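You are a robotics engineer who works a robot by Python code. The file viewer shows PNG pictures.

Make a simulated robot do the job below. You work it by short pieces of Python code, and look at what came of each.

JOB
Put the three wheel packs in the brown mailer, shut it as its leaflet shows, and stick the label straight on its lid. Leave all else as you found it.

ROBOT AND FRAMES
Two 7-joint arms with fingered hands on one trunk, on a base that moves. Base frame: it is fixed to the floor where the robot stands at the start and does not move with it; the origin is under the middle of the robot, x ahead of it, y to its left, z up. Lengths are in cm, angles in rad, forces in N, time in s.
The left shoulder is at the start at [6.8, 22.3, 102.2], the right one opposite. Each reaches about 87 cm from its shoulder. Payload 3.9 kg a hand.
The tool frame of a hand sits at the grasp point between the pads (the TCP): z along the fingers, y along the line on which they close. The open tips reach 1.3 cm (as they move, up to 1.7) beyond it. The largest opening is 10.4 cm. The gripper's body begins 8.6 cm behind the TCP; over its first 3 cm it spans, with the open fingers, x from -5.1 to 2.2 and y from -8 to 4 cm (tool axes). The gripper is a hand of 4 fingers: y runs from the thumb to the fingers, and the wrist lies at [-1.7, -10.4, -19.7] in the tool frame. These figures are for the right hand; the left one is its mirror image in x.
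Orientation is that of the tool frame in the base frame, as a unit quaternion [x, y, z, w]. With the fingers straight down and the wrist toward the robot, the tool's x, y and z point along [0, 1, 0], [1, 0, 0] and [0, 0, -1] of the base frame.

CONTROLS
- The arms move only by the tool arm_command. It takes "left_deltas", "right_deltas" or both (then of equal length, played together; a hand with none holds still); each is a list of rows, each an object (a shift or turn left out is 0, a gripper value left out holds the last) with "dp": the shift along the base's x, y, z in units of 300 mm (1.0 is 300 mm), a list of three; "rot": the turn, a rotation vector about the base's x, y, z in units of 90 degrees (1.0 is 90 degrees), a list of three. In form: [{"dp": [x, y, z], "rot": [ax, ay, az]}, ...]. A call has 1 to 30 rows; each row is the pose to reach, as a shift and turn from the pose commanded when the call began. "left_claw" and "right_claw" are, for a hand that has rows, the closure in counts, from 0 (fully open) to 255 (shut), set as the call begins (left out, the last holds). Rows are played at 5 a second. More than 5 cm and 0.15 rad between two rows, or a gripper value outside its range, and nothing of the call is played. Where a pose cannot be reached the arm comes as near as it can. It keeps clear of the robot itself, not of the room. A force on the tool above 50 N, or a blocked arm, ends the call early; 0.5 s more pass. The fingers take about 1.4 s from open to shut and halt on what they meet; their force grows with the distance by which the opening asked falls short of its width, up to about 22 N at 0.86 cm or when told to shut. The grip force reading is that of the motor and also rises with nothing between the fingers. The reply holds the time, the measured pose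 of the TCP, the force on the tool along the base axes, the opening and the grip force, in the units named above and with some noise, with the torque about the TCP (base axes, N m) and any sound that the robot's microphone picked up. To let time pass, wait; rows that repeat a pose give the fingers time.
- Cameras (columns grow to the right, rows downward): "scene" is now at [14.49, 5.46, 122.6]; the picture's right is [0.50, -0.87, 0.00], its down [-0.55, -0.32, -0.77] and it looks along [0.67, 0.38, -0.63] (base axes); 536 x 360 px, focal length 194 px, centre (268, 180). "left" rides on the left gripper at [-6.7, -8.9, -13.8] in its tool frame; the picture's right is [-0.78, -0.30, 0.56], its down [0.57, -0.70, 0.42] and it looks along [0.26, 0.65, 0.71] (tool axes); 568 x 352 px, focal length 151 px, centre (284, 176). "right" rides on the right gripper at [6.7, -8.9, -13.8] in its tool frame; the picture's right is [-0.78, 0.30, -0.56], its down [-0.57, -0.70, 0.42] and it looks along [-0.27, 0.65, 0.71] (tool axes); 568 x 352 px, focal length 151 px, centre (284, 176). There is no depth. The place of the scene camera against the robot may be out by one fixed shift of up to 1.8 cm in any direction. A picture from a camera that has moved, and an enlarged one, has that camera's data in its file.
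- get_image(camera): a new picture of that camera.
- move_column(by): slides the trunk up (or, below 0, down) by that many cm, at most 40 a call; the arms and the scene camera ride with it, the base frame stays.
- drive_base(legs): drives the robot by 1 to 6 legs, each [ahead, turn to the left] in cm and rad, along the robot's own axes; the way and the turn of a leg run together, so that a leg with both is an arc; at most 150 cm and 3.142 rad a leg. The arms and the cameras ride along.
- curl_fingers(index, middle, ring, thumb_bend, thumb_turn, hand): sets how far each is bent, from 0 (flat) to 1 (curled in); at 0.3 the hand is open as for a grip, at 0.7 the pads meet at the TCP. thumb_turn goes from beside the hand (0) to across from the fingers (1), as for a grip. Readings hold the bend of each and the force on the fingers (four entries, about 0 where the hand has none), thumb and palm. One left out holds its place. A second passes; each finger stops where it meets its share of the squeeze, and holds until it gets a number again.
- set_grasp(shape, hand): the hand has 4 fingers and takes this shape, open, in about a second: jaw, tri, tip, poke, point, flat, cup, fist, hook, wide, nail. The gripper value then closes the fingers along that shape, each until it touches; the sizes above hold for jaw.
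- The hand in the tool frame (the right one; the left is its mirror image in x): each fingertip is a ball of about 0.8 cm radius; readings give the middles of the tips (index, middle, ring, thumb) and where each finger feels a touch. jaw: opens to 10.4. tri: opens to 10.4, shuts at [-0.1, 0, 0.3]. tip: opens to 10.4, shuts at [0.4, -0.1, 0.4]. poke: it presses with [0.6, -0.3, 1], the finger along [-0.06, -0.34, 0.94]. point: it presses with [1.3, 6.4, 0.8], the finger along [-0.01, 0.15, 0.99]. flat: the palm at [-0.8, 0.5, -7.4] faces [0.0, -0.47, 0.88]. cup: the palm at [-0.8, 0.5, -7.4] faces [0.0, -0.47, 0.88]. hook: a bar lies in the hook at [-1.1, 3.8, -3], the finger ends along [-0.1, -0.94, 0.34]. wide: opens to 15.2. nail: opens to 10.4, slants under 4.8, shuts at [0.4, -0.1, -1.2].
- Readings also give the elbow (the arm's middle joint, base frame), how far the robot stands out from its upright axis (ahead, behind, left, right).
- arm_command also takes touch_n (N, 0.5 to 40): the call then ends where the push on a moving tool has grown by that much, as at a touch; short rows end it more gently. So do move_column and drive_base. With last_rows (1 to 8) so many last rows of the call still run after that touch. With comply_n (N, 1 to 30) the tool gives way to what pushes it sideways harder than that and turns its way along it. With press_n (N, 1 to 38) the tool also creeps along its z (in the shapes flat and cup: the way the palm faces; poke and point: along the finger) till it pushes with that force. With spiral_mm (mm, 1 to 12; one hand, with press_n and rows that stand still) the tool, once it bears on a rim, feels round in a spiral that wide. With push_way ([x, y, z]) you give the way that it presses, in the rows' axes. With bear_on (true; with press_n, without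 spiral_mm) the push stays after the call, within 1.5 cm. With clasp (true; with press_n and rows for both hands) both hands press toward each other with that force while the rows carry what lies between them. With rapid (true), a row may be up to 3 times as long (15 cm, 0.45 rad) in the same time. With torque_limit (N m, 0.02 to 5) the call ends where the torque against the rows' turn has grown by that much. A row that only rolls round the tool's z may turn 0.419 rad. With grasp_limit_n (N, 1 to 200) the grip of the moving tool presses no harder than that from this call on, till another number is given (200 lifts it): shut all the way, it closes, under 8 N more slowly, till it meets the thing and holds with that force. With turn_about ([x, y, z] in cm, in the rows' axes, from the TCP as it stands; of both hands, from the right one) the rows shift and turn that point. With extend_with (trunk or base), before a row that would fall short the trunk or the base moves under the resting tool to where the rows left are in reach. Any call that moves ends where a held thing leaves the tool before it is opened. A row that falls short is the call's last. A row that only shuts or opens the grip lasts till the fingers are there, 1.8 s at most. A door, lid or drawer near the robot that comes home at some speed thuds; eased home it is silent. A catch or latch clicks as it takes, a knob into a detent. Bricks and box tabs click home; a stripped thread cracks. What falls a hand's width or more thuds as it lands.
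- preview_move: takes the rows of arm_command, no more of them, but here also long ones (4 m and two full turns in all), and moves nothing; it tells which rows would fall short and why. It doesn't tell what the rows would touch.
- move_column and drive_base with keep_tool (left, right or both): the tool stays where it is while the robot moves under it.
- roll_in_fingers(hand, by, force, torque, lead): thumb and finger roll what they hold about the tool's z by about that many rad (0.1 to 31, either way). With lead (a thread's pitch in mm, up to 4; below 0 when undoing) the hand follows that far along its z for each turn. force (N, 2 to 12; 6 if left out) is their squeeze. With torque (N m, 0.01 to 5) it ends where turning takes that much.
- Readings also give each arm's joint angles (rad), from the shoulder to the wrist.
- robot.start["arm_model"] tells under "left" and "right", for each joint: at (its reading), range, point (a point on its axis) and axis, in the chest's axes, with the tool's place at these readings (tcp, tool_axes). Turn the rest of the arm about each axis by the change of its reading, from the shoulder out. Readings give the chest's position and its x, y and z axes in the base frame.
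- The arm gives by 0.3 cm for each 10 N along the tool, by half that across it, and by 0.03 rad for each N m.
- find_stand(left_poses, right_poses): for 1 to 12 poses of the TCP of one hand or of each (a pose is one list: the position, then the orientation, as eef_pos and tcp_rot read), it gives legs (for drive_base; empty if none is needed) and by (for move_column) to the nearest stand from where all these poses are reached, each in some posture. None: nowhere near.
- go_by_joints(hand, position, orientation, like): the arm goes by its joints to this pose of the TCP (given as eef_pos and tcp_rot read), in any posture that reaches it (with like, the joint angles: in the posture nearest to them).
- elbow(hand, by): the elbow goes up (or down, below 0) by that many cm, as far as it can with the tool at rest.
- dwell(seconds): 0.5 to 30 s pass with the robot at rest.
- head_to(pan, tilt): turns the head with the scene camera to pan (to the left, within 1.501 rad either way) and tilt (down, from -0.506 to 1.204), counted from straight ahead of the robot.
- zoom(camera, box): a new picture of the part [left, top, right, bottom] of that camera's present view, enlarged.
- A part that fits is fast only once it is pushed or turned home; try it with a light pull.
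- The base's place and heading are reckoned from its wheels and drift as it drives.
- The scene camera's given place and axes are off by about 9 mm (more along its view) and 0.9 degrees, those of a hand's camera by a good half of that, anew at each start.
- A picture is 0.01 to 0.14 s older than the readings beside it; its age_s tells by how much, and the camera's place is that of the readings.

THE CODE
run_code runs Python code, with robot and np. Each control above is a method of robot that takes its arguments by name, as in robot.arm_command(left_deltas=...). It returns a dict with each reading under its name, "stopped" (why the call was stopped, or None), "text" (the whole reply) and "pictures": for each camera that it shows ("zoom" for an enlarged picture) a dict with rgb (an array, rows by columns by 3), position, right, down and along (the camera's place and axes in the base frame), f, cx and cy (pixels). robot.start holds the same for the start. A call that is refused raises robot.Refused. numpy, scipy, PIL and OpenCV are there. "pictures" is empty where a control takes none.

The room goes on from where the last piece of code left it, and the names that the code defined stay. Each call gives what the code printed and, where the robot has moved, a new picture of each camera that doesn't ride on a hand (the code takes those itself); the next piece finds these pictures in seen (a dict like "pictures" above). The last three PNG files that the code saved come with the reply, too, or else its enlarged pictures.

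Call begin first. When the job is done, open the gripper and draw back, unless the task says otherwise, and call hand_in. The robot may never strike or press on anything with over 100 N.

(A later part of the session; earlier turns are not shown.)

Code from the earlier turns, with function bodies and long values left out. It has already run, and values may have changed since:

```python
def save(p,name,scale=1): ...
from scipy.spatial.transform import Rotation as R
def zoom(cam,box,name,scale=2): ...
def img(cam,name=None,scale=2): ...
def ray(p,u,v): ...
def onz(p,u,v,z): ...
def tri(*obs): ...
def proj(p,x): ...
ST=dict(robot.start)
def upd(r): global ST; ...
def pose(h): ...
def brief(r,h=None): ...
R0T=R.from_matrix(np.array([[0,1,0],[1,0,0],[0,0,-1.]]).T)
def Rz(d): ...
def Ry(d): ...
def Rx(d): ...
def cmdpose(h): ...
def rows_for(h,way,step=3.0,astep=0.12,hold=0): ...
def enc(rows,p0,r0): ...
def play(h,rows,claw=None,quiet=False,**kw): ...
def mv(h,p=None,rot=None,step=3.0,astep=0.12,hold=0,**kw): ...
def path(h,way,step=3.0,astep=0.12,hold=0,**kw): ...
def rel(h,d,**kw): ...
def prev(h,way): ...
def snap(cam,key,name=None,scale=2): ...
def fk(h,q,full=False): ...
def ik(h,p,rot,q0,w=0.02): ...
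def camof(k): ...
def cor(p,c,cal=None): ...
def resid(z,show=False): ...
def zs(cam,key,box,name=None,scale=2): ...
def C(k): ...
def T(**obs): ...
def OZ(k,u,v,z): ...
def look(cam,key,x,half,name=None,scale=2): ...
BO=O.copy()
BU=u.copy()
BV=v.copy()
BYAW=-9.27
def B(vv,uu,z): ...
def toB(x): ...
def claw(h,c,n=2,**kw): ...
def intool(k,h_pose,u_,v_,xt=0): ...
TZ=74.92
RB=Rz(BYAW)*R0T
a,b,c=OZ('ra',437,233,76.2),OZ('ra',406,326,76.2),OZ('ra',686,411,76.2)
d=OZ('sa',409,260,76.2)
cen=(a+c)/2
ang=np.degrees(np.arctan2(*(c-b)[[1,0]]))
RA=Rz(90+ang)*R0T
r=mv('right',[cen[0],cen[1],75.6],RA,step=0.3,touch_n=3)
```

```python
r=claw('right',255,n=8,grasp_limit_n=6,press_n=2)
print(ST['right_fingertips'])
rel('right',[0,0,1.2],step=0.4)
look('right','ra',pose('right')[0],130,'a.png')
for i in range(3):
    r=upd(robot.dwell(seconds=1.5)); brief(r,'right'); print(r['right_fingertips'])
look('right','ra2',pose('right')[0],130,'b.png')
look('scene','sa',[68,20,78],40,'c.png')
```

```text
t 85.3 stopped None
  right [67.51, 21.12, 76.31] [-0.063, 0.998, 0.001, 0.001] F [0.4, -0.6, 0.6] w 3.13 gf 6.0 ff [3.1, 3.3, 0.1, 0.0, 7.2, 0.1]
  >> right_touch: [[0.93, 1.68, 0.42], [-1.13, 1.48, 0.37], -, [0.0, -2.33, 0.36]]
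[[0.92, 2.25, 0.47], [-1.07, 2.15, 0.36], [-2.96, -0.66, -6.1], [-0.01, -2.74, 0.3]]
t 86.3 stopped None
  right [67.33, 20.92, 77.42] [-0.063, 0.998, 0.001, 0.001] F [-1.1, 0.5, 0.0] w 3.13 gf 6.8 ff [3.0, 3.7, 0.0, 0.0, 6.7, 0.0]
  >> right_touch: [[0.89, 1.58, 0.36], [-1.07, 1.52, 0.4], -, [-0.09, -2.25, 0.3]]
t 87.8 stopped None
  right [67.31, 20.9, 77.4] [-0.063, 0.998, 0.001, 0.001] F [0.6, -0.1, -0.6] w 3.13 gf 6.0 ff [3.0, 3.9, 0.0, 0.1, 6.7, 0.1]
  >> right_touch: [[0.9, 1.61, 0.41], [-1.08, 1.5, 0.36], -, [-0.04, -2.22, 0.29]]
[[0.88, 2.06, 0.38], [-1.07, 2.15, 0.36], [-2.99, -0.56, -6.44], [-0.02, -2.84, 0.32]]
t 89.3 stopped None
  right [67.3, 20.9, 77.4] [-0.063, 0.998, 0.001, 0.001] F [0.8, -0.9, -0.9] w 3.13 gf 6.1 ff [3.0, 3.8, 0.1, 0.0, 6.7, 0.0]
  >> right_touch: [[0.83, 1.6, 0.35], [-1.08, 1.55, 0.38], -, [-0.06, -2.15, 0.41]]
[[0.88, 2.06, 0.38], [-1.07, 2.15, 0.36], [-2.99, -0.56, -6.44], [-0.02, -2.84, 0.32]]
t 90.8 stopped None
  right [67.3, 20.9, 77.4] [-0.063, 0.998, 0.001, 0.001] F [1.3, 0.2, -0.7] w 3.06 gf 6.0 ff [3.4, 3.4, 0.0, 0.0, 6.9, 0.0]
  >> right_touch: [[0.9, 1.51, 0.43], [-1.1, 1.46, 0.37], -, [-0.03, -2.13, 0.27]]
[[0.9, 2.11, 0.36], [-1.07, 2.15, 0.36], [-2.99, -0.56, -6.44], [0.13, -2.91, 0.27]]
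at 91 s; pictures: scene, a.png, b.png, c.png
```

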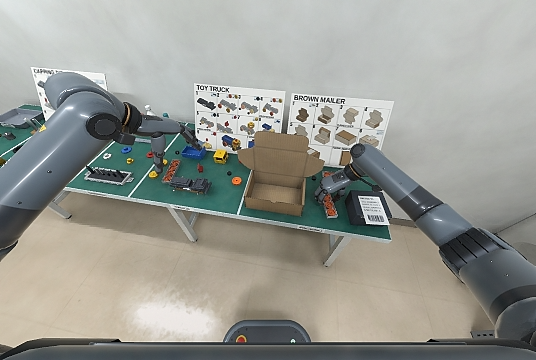

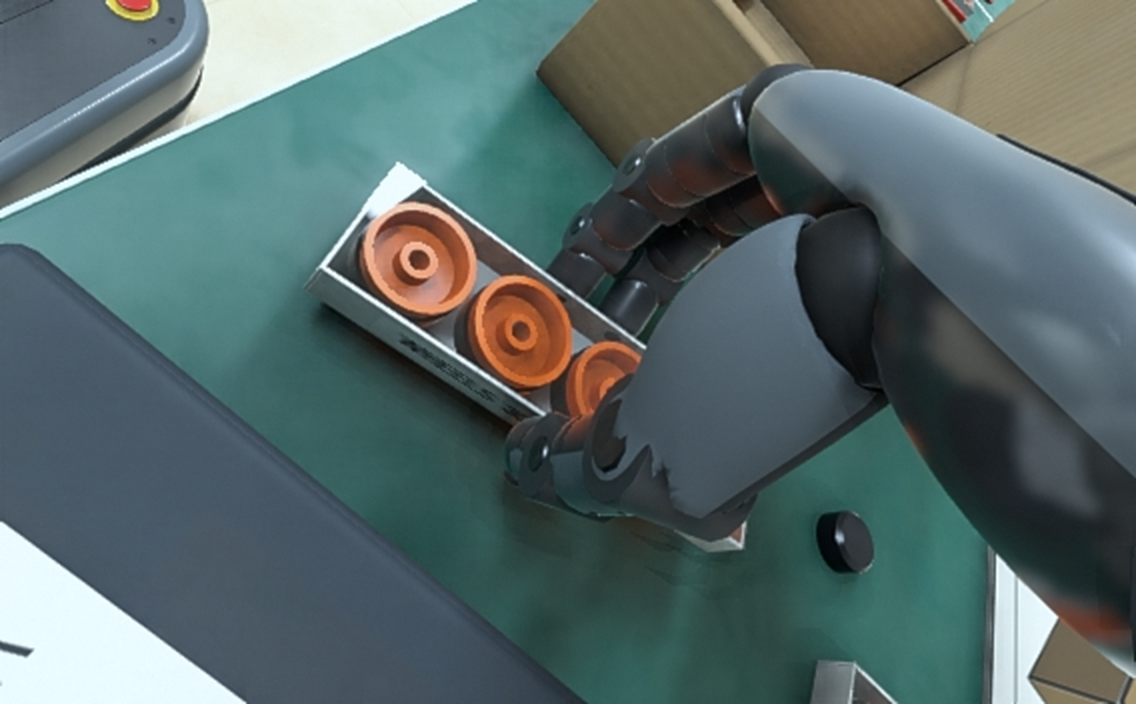

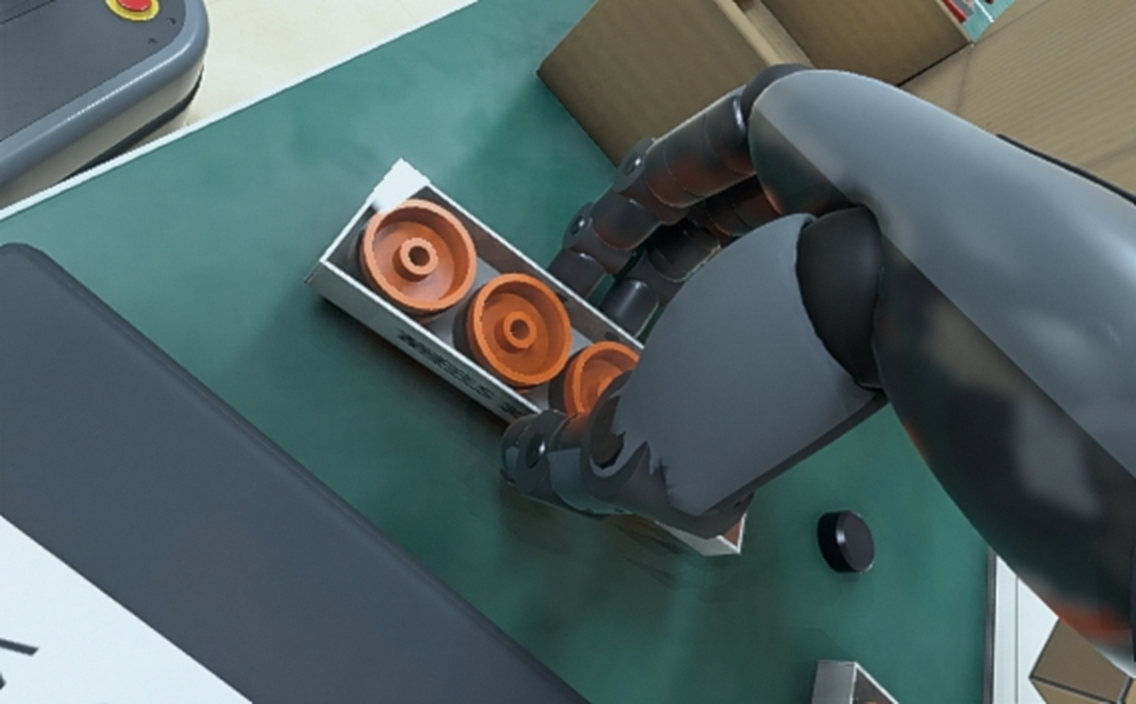

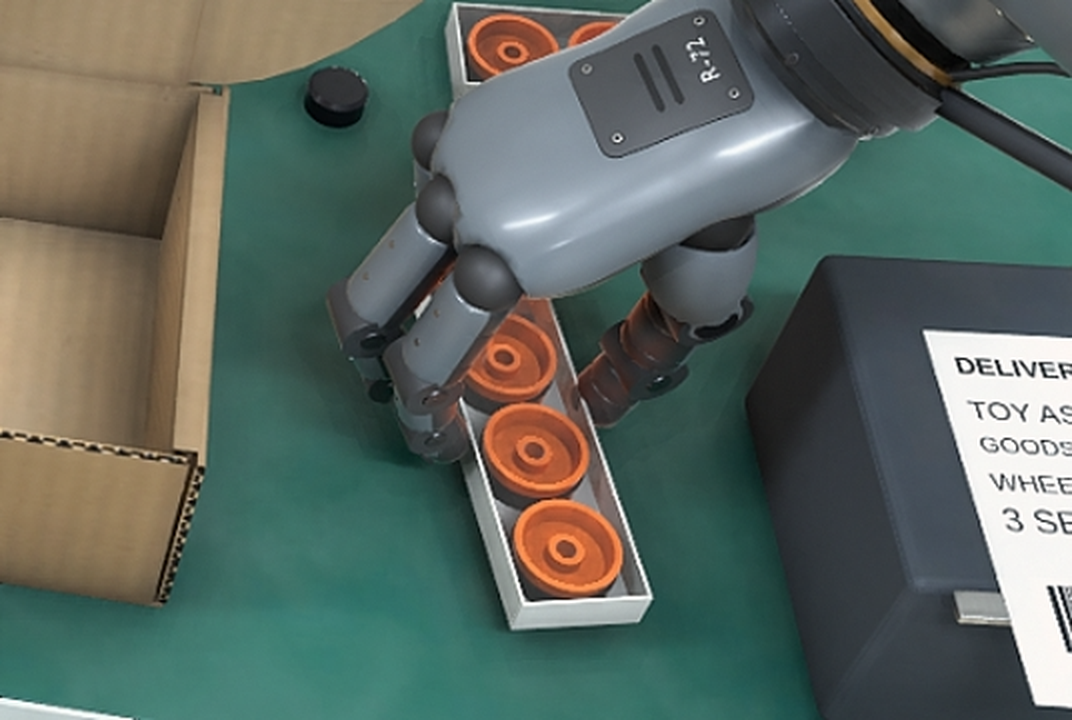

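```python
for i in range(4):
    r=upd(robot.dwell(seconds=2)); print(r['right_gripper_width'],r['right_finger forces'],r['right_fingertips'],r.get('right_touch'))
look('right','ra2',pose('right')[0],130,'b.png')
```

```text
3.14 [3.3, 3.8, 0.0, 0.1, 7.1, 0.1] [[0.9, 2.11, 0.36], [-1.07, 2.15, 0.36], [-2.99, -0.56, -6.44], [-0.03, -2.8, 0.34]] [[0.89, 1.64, 0.36], [-1.11, 1.52, 0.36], None, [0.0, -2.24, 0.26]]
3.12 [2.8, 3.5, 0.1, 0.1, 6.3, 0.1] [[0.99, 2.07, 0.4], [-1.07, 2.15, 0.36], [-2.99, -0.56, -6.44], [-0.04, -2.96, 0.27]] [[0.92, 1.44, 0.38], [-1.07, 1.5, 0.42], None, [-0.12, -2.28, 0.35]]
3.12 [2.8, 3.4, 0.0, 0.0, 6.3, 0.1] [[0.99, 2.07, 0.4], [-1.07, 2.15, 0.36], [-2.99, -0.56, -6.44], [-0.04, -2.96, 0.27]] [[0.88, 1.47, 0.42], [-1.19, 1.56, 0.37], None, [-0.11, -2.23, 0.26]]
3.12 [2.8, 3.4, 0.1, 0.0, 6.3, 0.1] [[0.99, 2.07, 0.4], [-1.07, 2.15, 0.36], [-2.99, -0.56, -6.44], [-0.04, -2.96, 0.27]] [[0.92, 1.51, 0.4], [-1.16, 1.51, 0.36], None, [-0.1, -2.19, 0.25]]
at 99 s; pictures: scene, b.png
```

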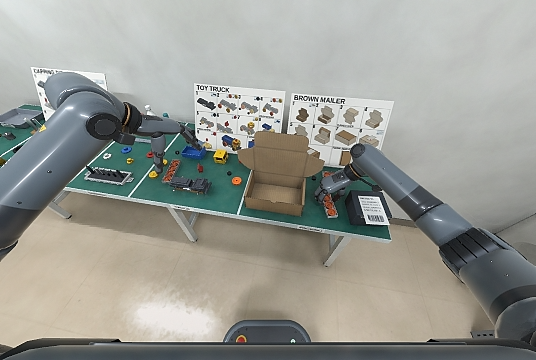

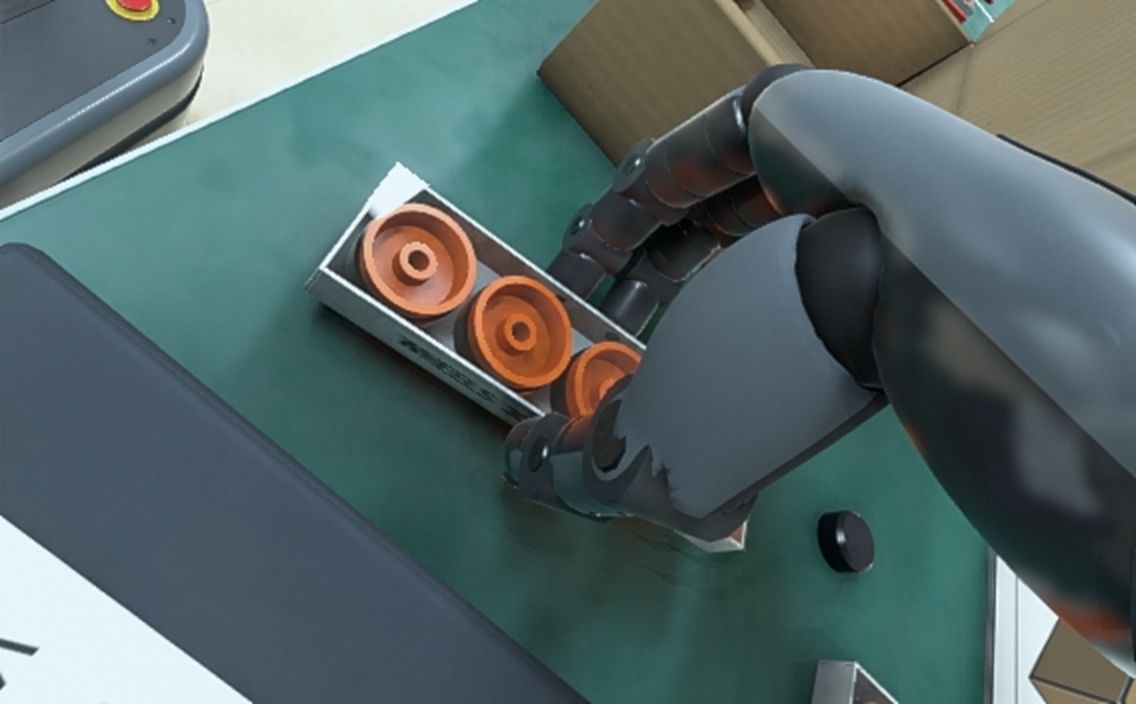

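```python
r=path('right',[([66,21.5,81],RA),([65,22,86],RA)],step=0.8,astep=0.06)
if not r['stopped']:
    r=path('right',[([64.5,26,87],Rz(60)*R0T),(B(4.5,-5,87),RB),(B(6.7,0,85),RB)],step=1.2,astep=0.07,hold=1)
print(toB(pose('right')[0]))
look('left','lb2',B(6.5,0,80),100,'a.png')
look('scene','sb2',B(6.5,0,82),55,'b.png')
```

```text
t 101.7 stopped None
  right [65.1, 22.24, 86.0] [-0.062, 0.998, -0.003, -0.001] F [0.7, -0.2, -0.2] w 3.12 gf 5.9 ff [2.8, 3.5, 0.1, 0.0, 6.3, 0.1]
  >> right_touch: [[0.85, 1.49, 0.29], [-1.09, 1.46, 0.42], -, [-0.16, -2.15, 0.29]]
t 109.0 stopped None
  right [70.07, 41.13, 84.78] [0.763, 0.647, -0.001, -0.001] F [-0.3, 0.0, 0.3] w 3.11 gf 6.2 ff [3.2, 3.7, 0.0, 0.1, 6.9, 0.0]
  >> right_touch: [[0.79, 1.59, 0.37], [-1.14, 1.49, 0.42], -, [0.01, -2.27, 0.25]]
[ 6.83  0.04 84.78]
at 109 s; pictures: scene, a.png, b.png
```

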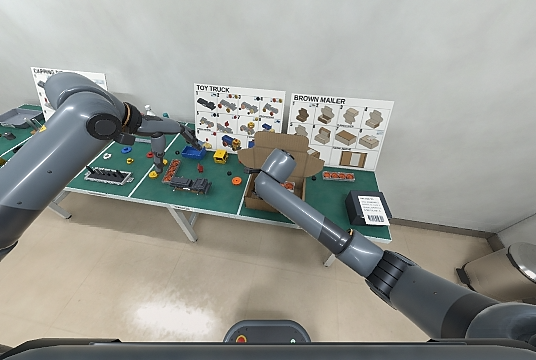

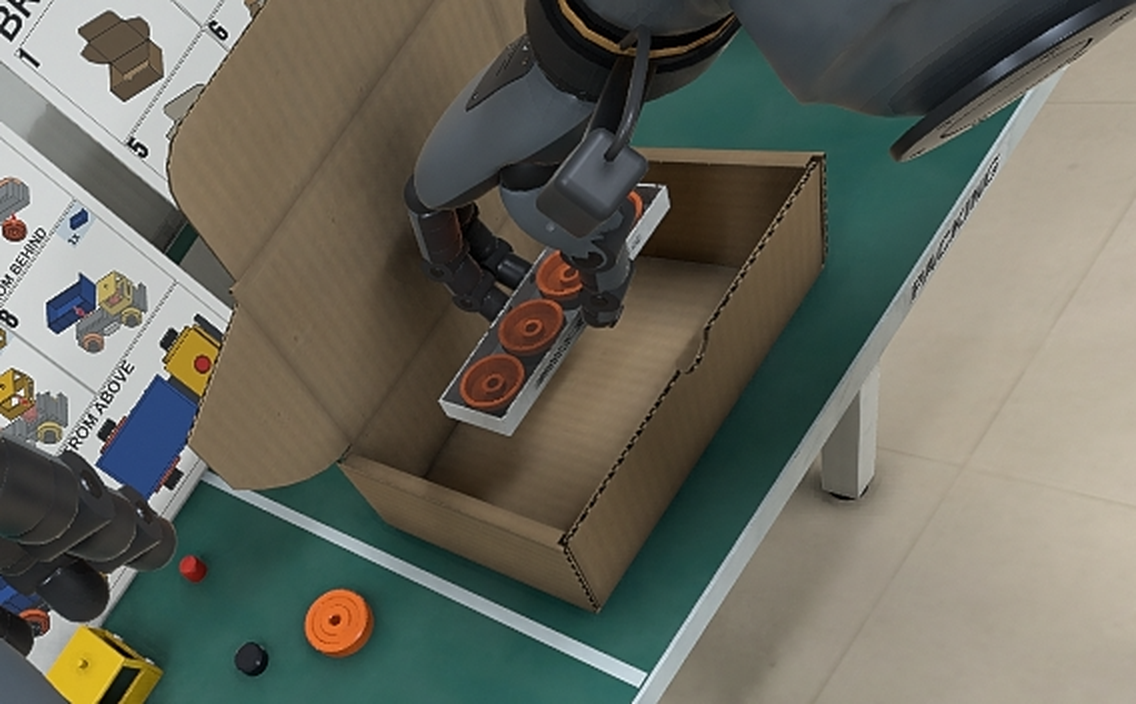

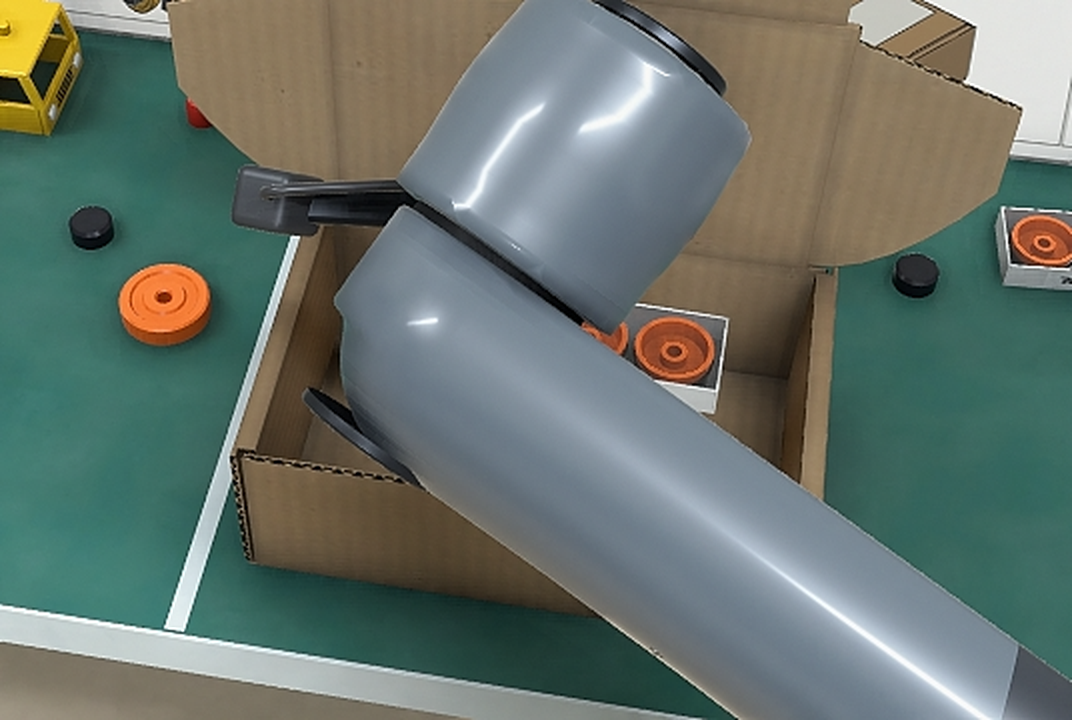

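```python
r=mv('right',B(7.1,0,78),RB,step=0.8,touch_n=4)
if not r['stopped']: r=mv('right',B(7.1,0,76.2),RB,step=0.3,touch_n=3)
print(toB(pose('right')[0]))
look('left','lb2',B(6.5,0,80),100,'a.png')
```

```text
t 112.1 stopped None
  right [70.31, 41.16, 77.98] [0.763, 0.647, -0.001, -0.001] F [0.3, 0.4, -0.6] w 3.11 gf 6.1 ff [3.1, 3.7, 0.0, 0.0, 6.9, 0.0]
  >> right_touch: [[0.92, 1.64, 0.33], [-1.05, 1.53, 0.38], -, [0.01, -2.21, 0.32]]
t 114.0 stopped stopped in row 6 (right hand): the force on the tool changed by as much as was asked; the commanded pose now lies on the row's line, as far along as the tool got
  right [70.25, 41.06, 76.53] [0.761, 0.649, 0.003, 0.0] F [0.9, -0.5, 1.2] w 3.13 gf 6.0 ff [3.3, 3.6, 0.1, 0.1, 7.4, 0.0]
  >> right_touch: [[0.91, 1.63, 0.42], [-1.13, 1.54, 0.39], -, [0.01, -2.29, 0.37]]
  >> stopped in row 6 (right hand): the force on the tool changed by as much as was asked; the commanded pose now lies on the row's line, as far along as the tool got
[ 7.02 -0.   76.53]
at 114 s; pictures: scene, a.png
```

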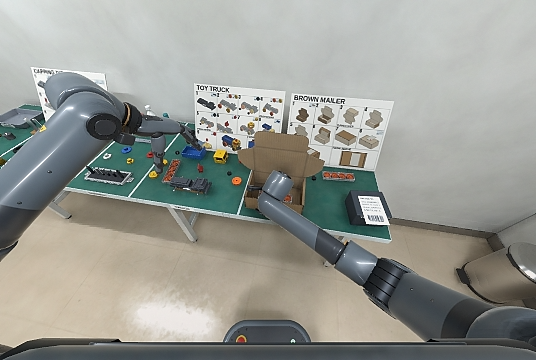

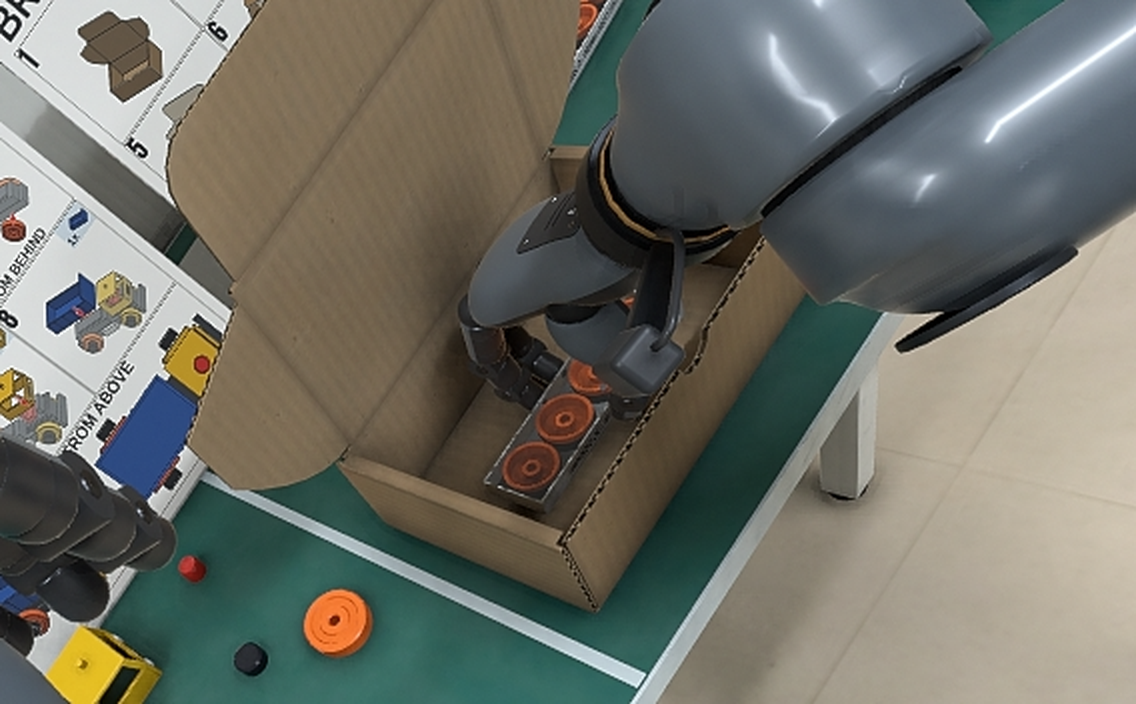

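```python
r=claw('right',135,n=5)
mv('right',B(7.1,0,81),RB,step=1.0)
r=upd(robot.curl_fingers(hand='right',index=1,middle=1,ring=1,thumb_bend=0.45)); print(r['right_fingertips'],r['right_bend'])
r=upd(robot.dwell(seconds=1)); print(r['right_fingertips'],r['right_bend'])
look('left','lb2',B(6.5,0,80),100,'a.png')
look('right','rb2',B(6.5,0,76),170,'b.png')
```

```text
t 116.0 stopped None
  right [70.25, 41.06, 76.53] [0.761, 0.649, 0.003, 0.0] F [-1.0, -0.1, 0.8] w 4.96 gf 0.0 ff [0.0, 0.1, 0.0, 0.0, 0.4, 0.0]
  >> right_touch: [-, -, -, [0.42, -3.8, 1.3]]
t 117.5 stopped None
  right [70.44, 40.92, 81.02] [0.761, 0.649, 0.003, 0.0] F [0.0, 0.1, 0.0] w 4.85 gf 0.1 ff [0.0, 0.2, 0.0, 0.0, 0.0, 0.0]
  >> right_touch: [-, [-1.16, 6.38, -3.37], -, -]
[[0.95, 1.97, 0.33], [-1.11, 2.11, 0.31], [-3.02, -0.92, -5.86], [-0.13, -4.06, 0.27]] [0.61, 0.61, 0.99, 0.46, 1.0]
[[0.69, 0.69, -0.08], [-1.11, 0.84, -0.29], [-2.95, -0.84, -6.23], [-0.06, -4.25, 0.33]] [0.72, 0.72, 1.0, 0.48, 1.0]
at 120 s; pictures: scene, a.png, b.png
```

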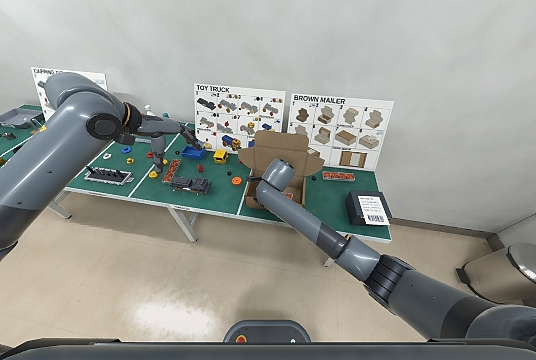

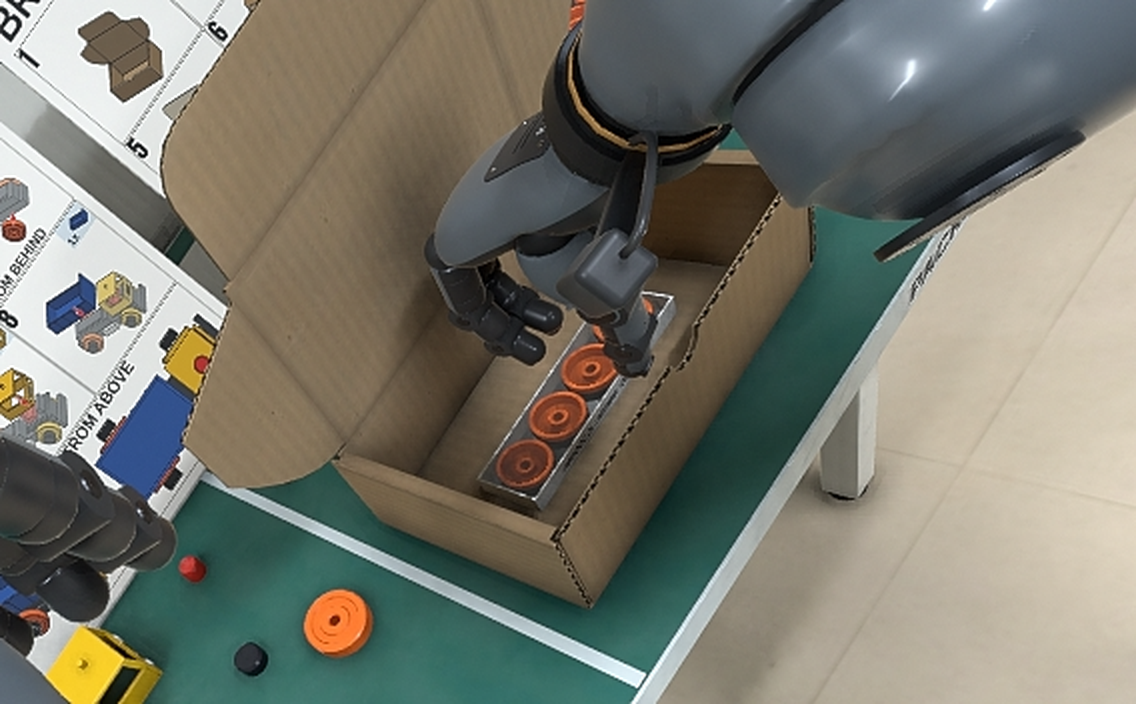

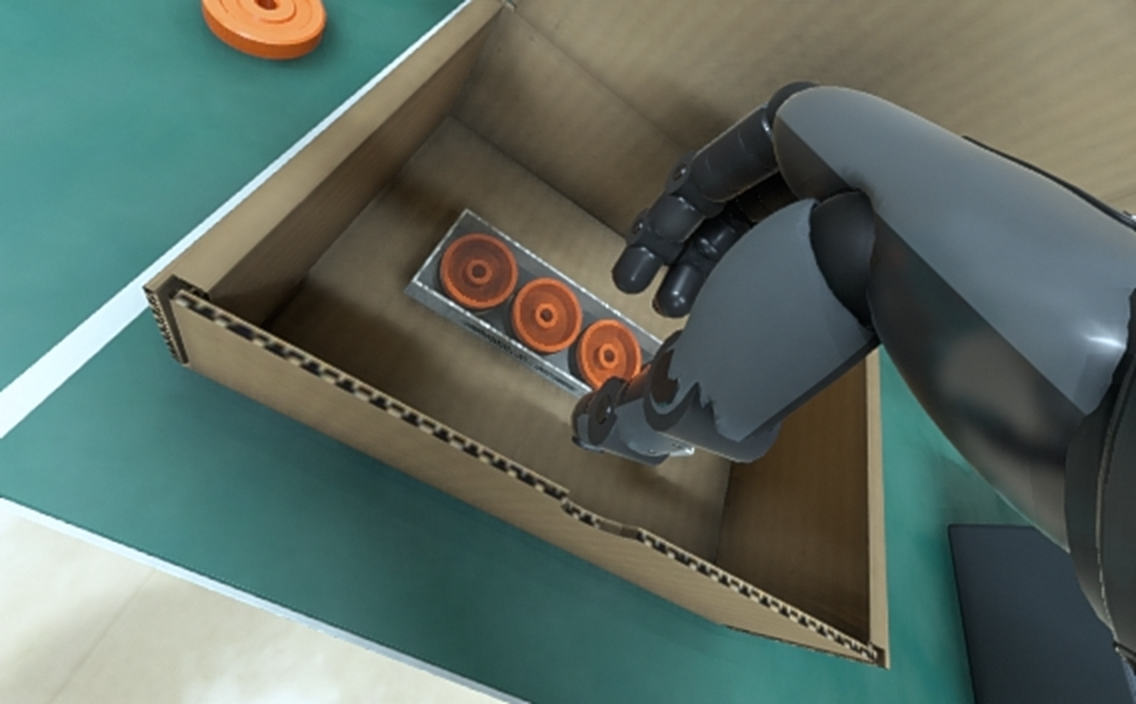

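```python
r=upd(robot.dwell(seconds=3)); print(r['right_fingertips'],r['right_bend'])
print(toB(OZ('rb2',467,209,76.5)),toB(OZ('rb2',413,281,76.5)),toB(OZ('rb2',144,288,82.5)),toB(OZ('rb2',889,668,82.5)))
print(toB(OZ('lb2',675,295,76.5)),toB(OZ('lb2',540,503,76.5)),toB(OZ('lb2',479,484,76.5)))
look('left','lb2',B(6.5,0,80),100,'a.png')
```

```text
[[0.57, -1.57, -1.99], [-1.13, -1.72, -2.78], [-2.95, -0.84, -6.23], [-0.18, -4.52, 0.19]] [0.83, 0.86, 1.0, 0.39, 1.0]
[ 9.26  6.82 76.5 ] [ 5.52  6.86 76.5 ] [ 0.28 10.92 82.5 ] [  0.51 -11.29  82.5 ]
[ 5.45 -7.03 76.5 ] [ 5.28  6.8  76.5 ] [ 9.05  6.94 76.5 ]
at 123 s; pictures: scene, a.png
```

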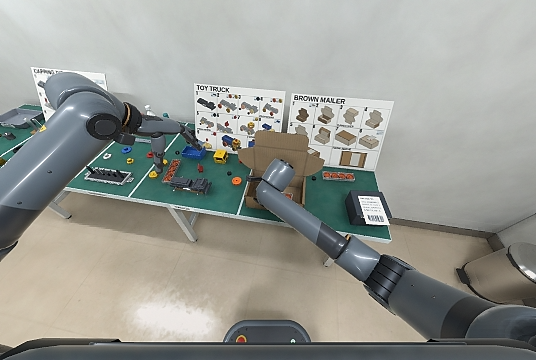

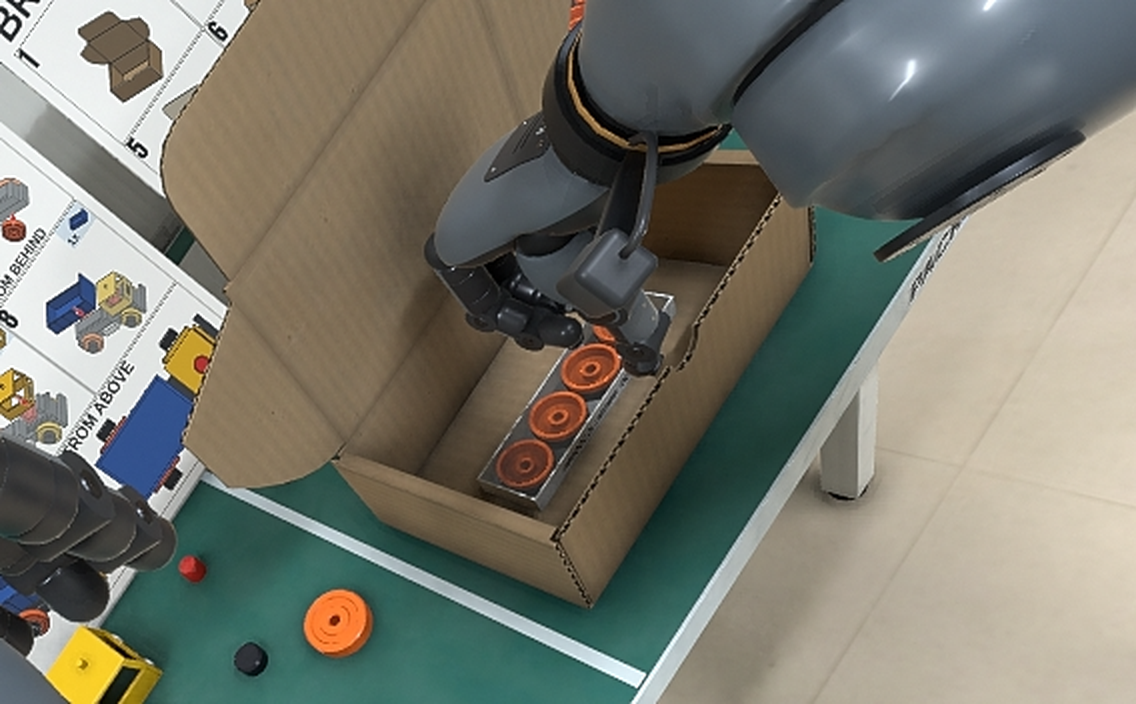

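```python
BO=BO+BV*0.35+BU*(-0.1)
path('right',[(B(6.5,0,88),RB),(B(2,-3,92),RB)],step=2,grasp_limit_n=200)
r=upd(robot.set_grasp(shape='poke',hand='right')); print(r['right_fingertips'],r['right_bend'])
r=upd(robot.dwell(seconds=1)); print(r['right_fingertips'],r['right_bend'])
mv('left',[55,72,96],Rz(-60)*R0T,step=4)
look('left','lb2',pose('right')[0]+[0,0,4],70,'a.png')
```

```text
t 124.9 stopped None
  right [64.78, 38.78, 92.05] [0.763, 0.646, -0.003, 0.002] F [0.0, 0.9, 0.1] w 3.64 gf 0.0 ff [0.1, 0.1, 0.0, 0.1, 0.0, 0.1]
[[0.57, -0.69, 0.08], [-1.17, -0.29, -4.07], [-2.99, -0.73, -5.07], [1.83, 0.15, -3.29]] [0.73, 0.9, 0.93, 1.0, 0.85]
[[0.6, -1.04, -0.14], [-1.06, -0.23, -4.59], [-2.97, -0.75, -5.41], [1.69, 0.04, -3.41]] [0.74, 0.93, 0.95, 1.0, 0.85]
t 129.0 stopped None
  left [54.78, 72.06, 95.76] [0.966, 0.258, 0.001, -0.001] F [-0.2, 0.0, -0.1] w 10.35 gf 0.1 ff [0.1, 0.1, 0.0, 0.0, 0.0, 0.0]
at 129 s; pictures: scene, a.png
```

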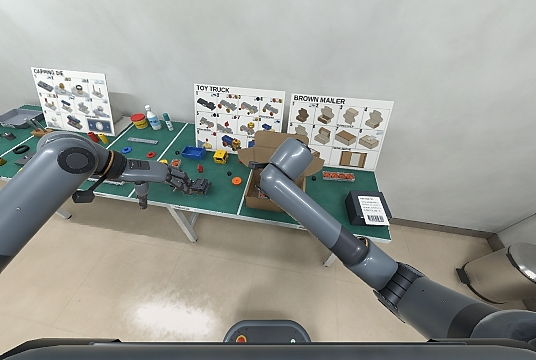

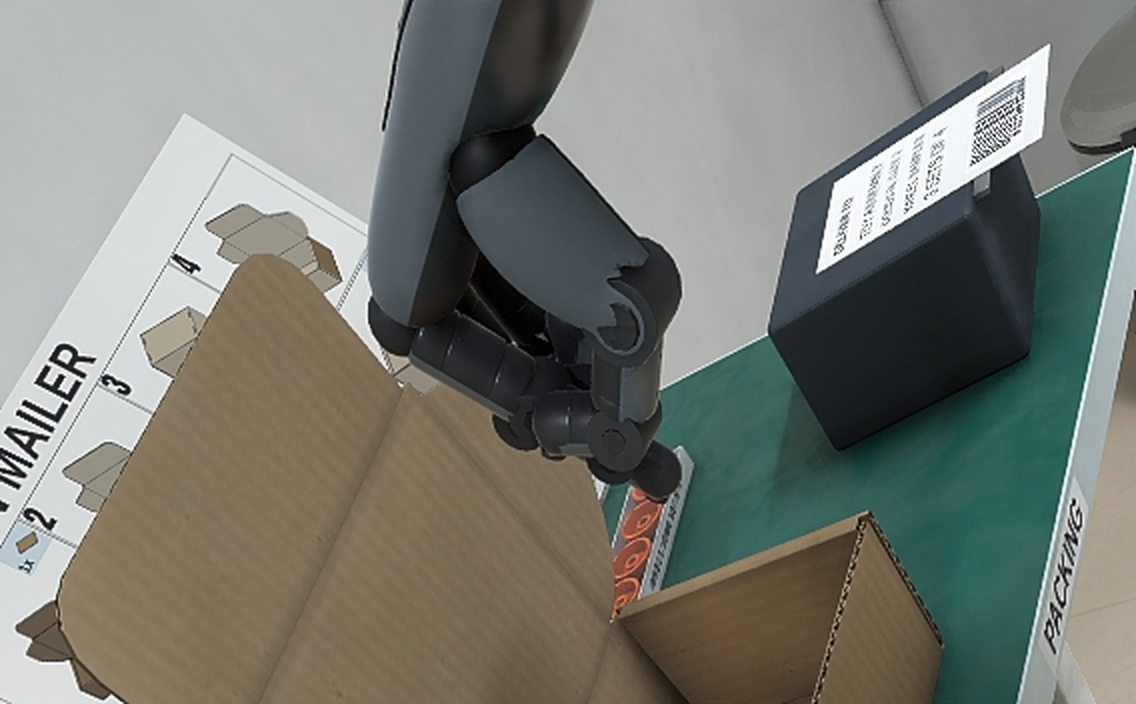

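```python
def at(world,rot,tp): return np.array(world,float)-rot.apply(np.array(tp,float))
def Ru(d): return R.from_rotvec(BU*np.radians(d))
def Rv(d): return R.from_rotvec(BV*np.radians(d))
def tips(h):
    p,r_=pose(h); return np.array([toB(p+r_.apply(t)) for t in ST[h+'_fingertips']])
RP=Ru(-10)*Rz(90+BYAW)*R0T
mv('left',[62,68,102],Rz(-35)*R0T,step=4)
tp=ST['right_fingertips'][0]
path('right',[(at(B(3.8,0,90),RP,tp),RP),(at(B(3.8,0,84),RP,tp),RP)],step=2)
tp=ST['right_fingertips'][0]; print(tp)
r=mv('right',at(B(3.8,0,76.25),RP,tp),RP,step=0.6,touch_n=3); print(tips('right'))
look('left','lb2',B(6.5,0,80),100,'a.png')
look('right','rb2',B(6.5,0,76),170,'b.png')
```

```text
t 130.3 stopped None
  left [62.07, 68.08, 102.4] [0.886, 0.463, -0.001, 0.002] F [-0.3, 0.1, -0.4] w 10.35 gf 0.0 ff [0.0, 0.1, 0.1, 0.0, 0.0, 0.1]
t 134.2 stopped None
  right [68.46, 42.74, 84.11] [0.08, 0.993, -0.01, 0.084] F [0.4, 0.1, 0.4] w 0.0 gf 0.0 ff [0.0, 0.0, 0.1, 0.1, 0.1, 0.1]
[0.6, -1.04, -0.14]
t 137.8 stopped None
  right [67.96, 42.0, 76.27] [0.081, 0.993, -0.007, 0.088] F [-0.2, -0.3, 1.0] w 0.0 gf 0.1 ff [0.8, 0.1, 0.0, 0.0, 0.0, 0.1]
  >> right_touch: [[1.02, -0.81, 0.79], -, -, -]
[[ 3.64 -0.38 76.3 ]
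 [ 4.5   0.42 80.97]
 [ 6.23 -0.1  82.12]
 [ 2.    0.7  79.33]]
at 138 s; pictures: scene, a.png, b.png
```

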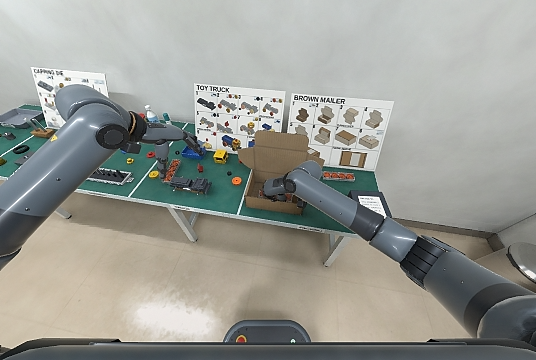

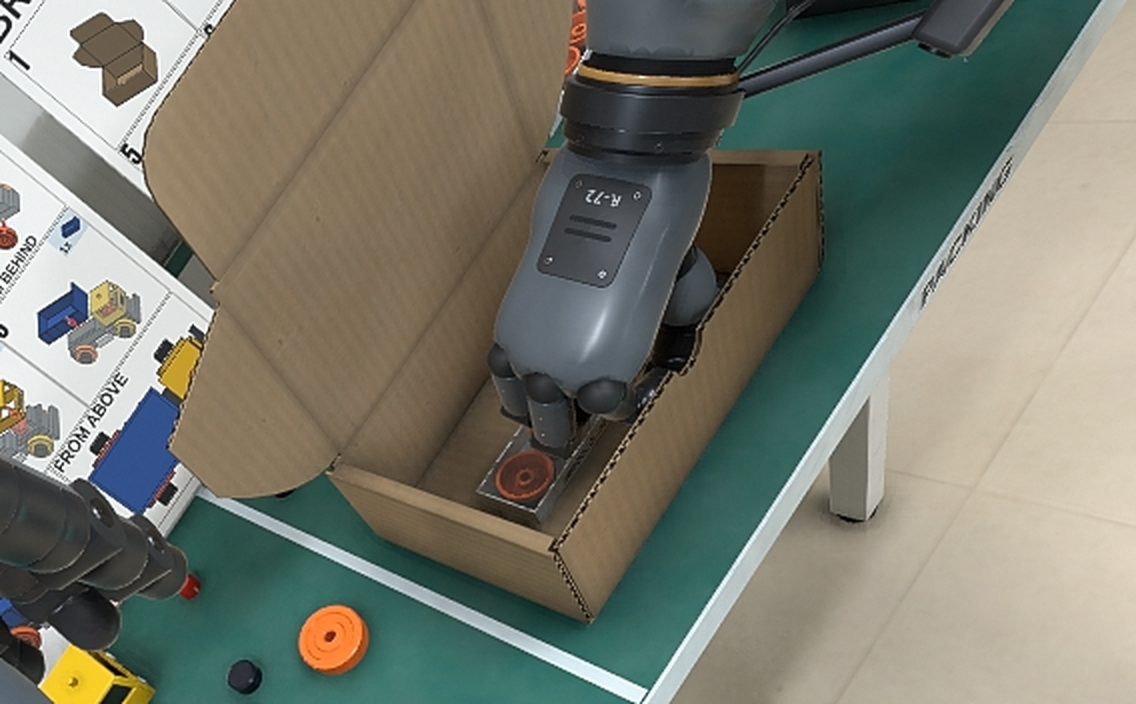

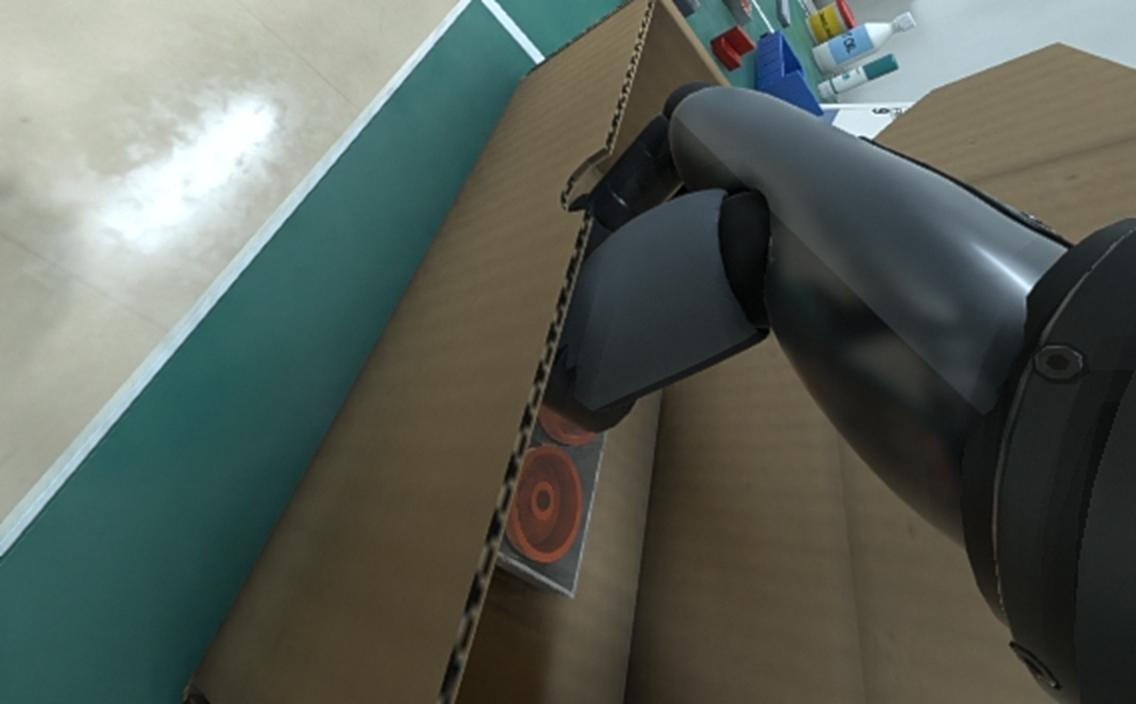

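```python
tp=ST['right_fingertips'][0]
r=path('right',[(at(B(3.9,-0.1,76.45),RP,tp),RP),(at(B(8.05,-0.1,76.45),RP,tp),RP)],step=0.35,touch_n=4); print(tips('right'))
look('left','lb2',B(6.5,0,80),100,'a.png')
path('right',[(at(B(7.3,-0.1,76.8),RP,tp),RP),(at(B(5.5,-0.1,86),RP,tp),RP),(at(B(2,-16,93),RP,tp),RP)],step=1.5)
look('scene','sb2',B(6.5,0,82),55,'b.png')
```

```text
t 141.1 stopped None
  right [72.39, 41.72, 76.39] [0.081, 0.993, -0.007, 0.088] F [0.2, -0.1, -0.4] w 0.0 gf 0.0 ff [0.2, 0.0, 0.0, 0.0, 0.1, 0.0]
[[ 8.06  0.05 76.42]
 [ 8.91  0.86 81.09]
 [10.65  0.34 82.24]
 [ 6.35  0.86 79.51]]
t 145.6 stopped None
  right [63.83, 26.8, 92.76] [0.081, 0.993, -0.006, 0.088] F [0.1, -0.3, 0.4] w 0.0 gf 0.1 ff [0.0, 0.0, 0.0, 0.0, 0.0, 0.1]
at 146 s; pictures: scene, a.png, b.png
```

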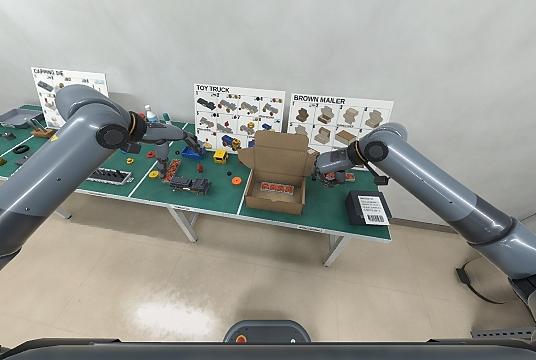

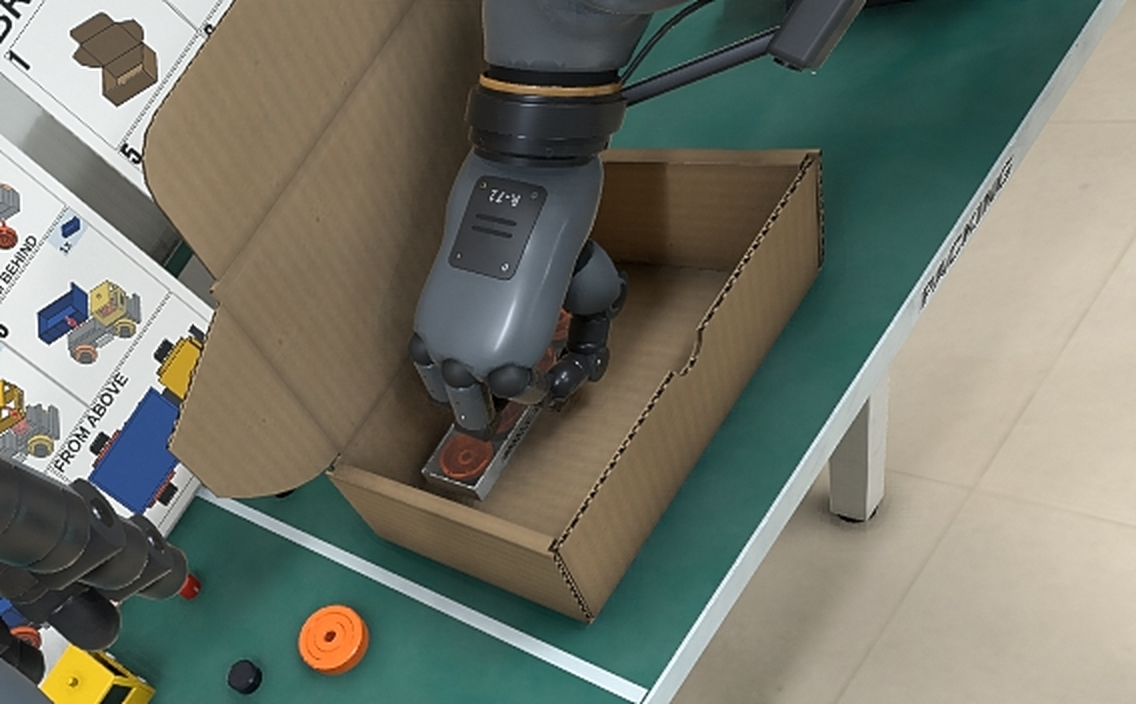

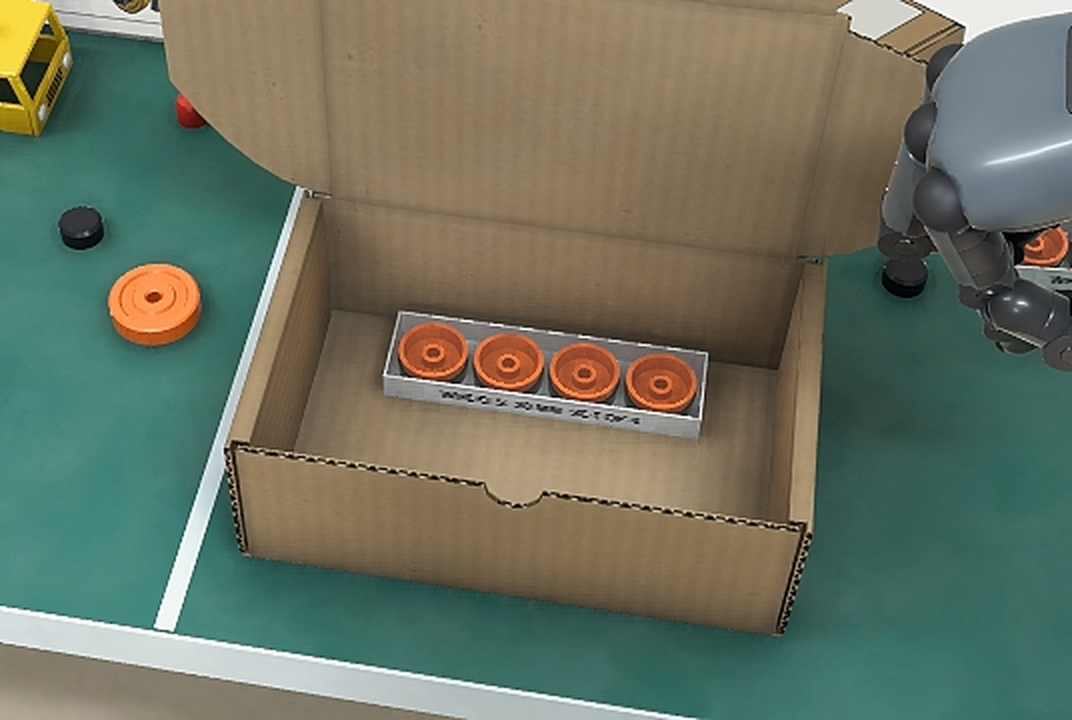

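```python
print('leaflet foot',OZ('sp1',875,60,TZ),OZ('sp1',400,12,TZ))
RA=Rz(-4.2)*R0T
path('right',[([62,18,96],Rz(45)*R0T),([68,13,95],RA)],step=3)
r=upd(robot.set_grasp(shape='tri',hand='right'))
r=mv('right',[82.0,12.9,84],RA,step=2,claw=120,hold=1)
look('right','ra',[82,13,76],130,'a.png')
look('scene','sa',[80,13,78],45,'b.png')
```

```text
leaflet foot [86.13 -4.91 74.92] [88.16 11.84 74.92]
t 148.9 stopped None
  right [68.11, 13.07, 95.05] [0.732, 0.681, 0.004, -0.001] F [-0.1, 0.1, 0.9] w 0.0 gf 0.0 ff [0.0, 0.1, 0.1, 0.0, 0.0, 0.0]
t 152.4 stopped None
  right [81.94, 12.94, 84.18] [0.733, 0.681, -0.004, -0.002] F [0.3, -1.1, -0.3] w 5.6 gf 0.0 ff [0.0, 0.0, 0.0, 0.0, 0.1, 0.1]
at 152 s; pictures: scene, a.png, b.png
```

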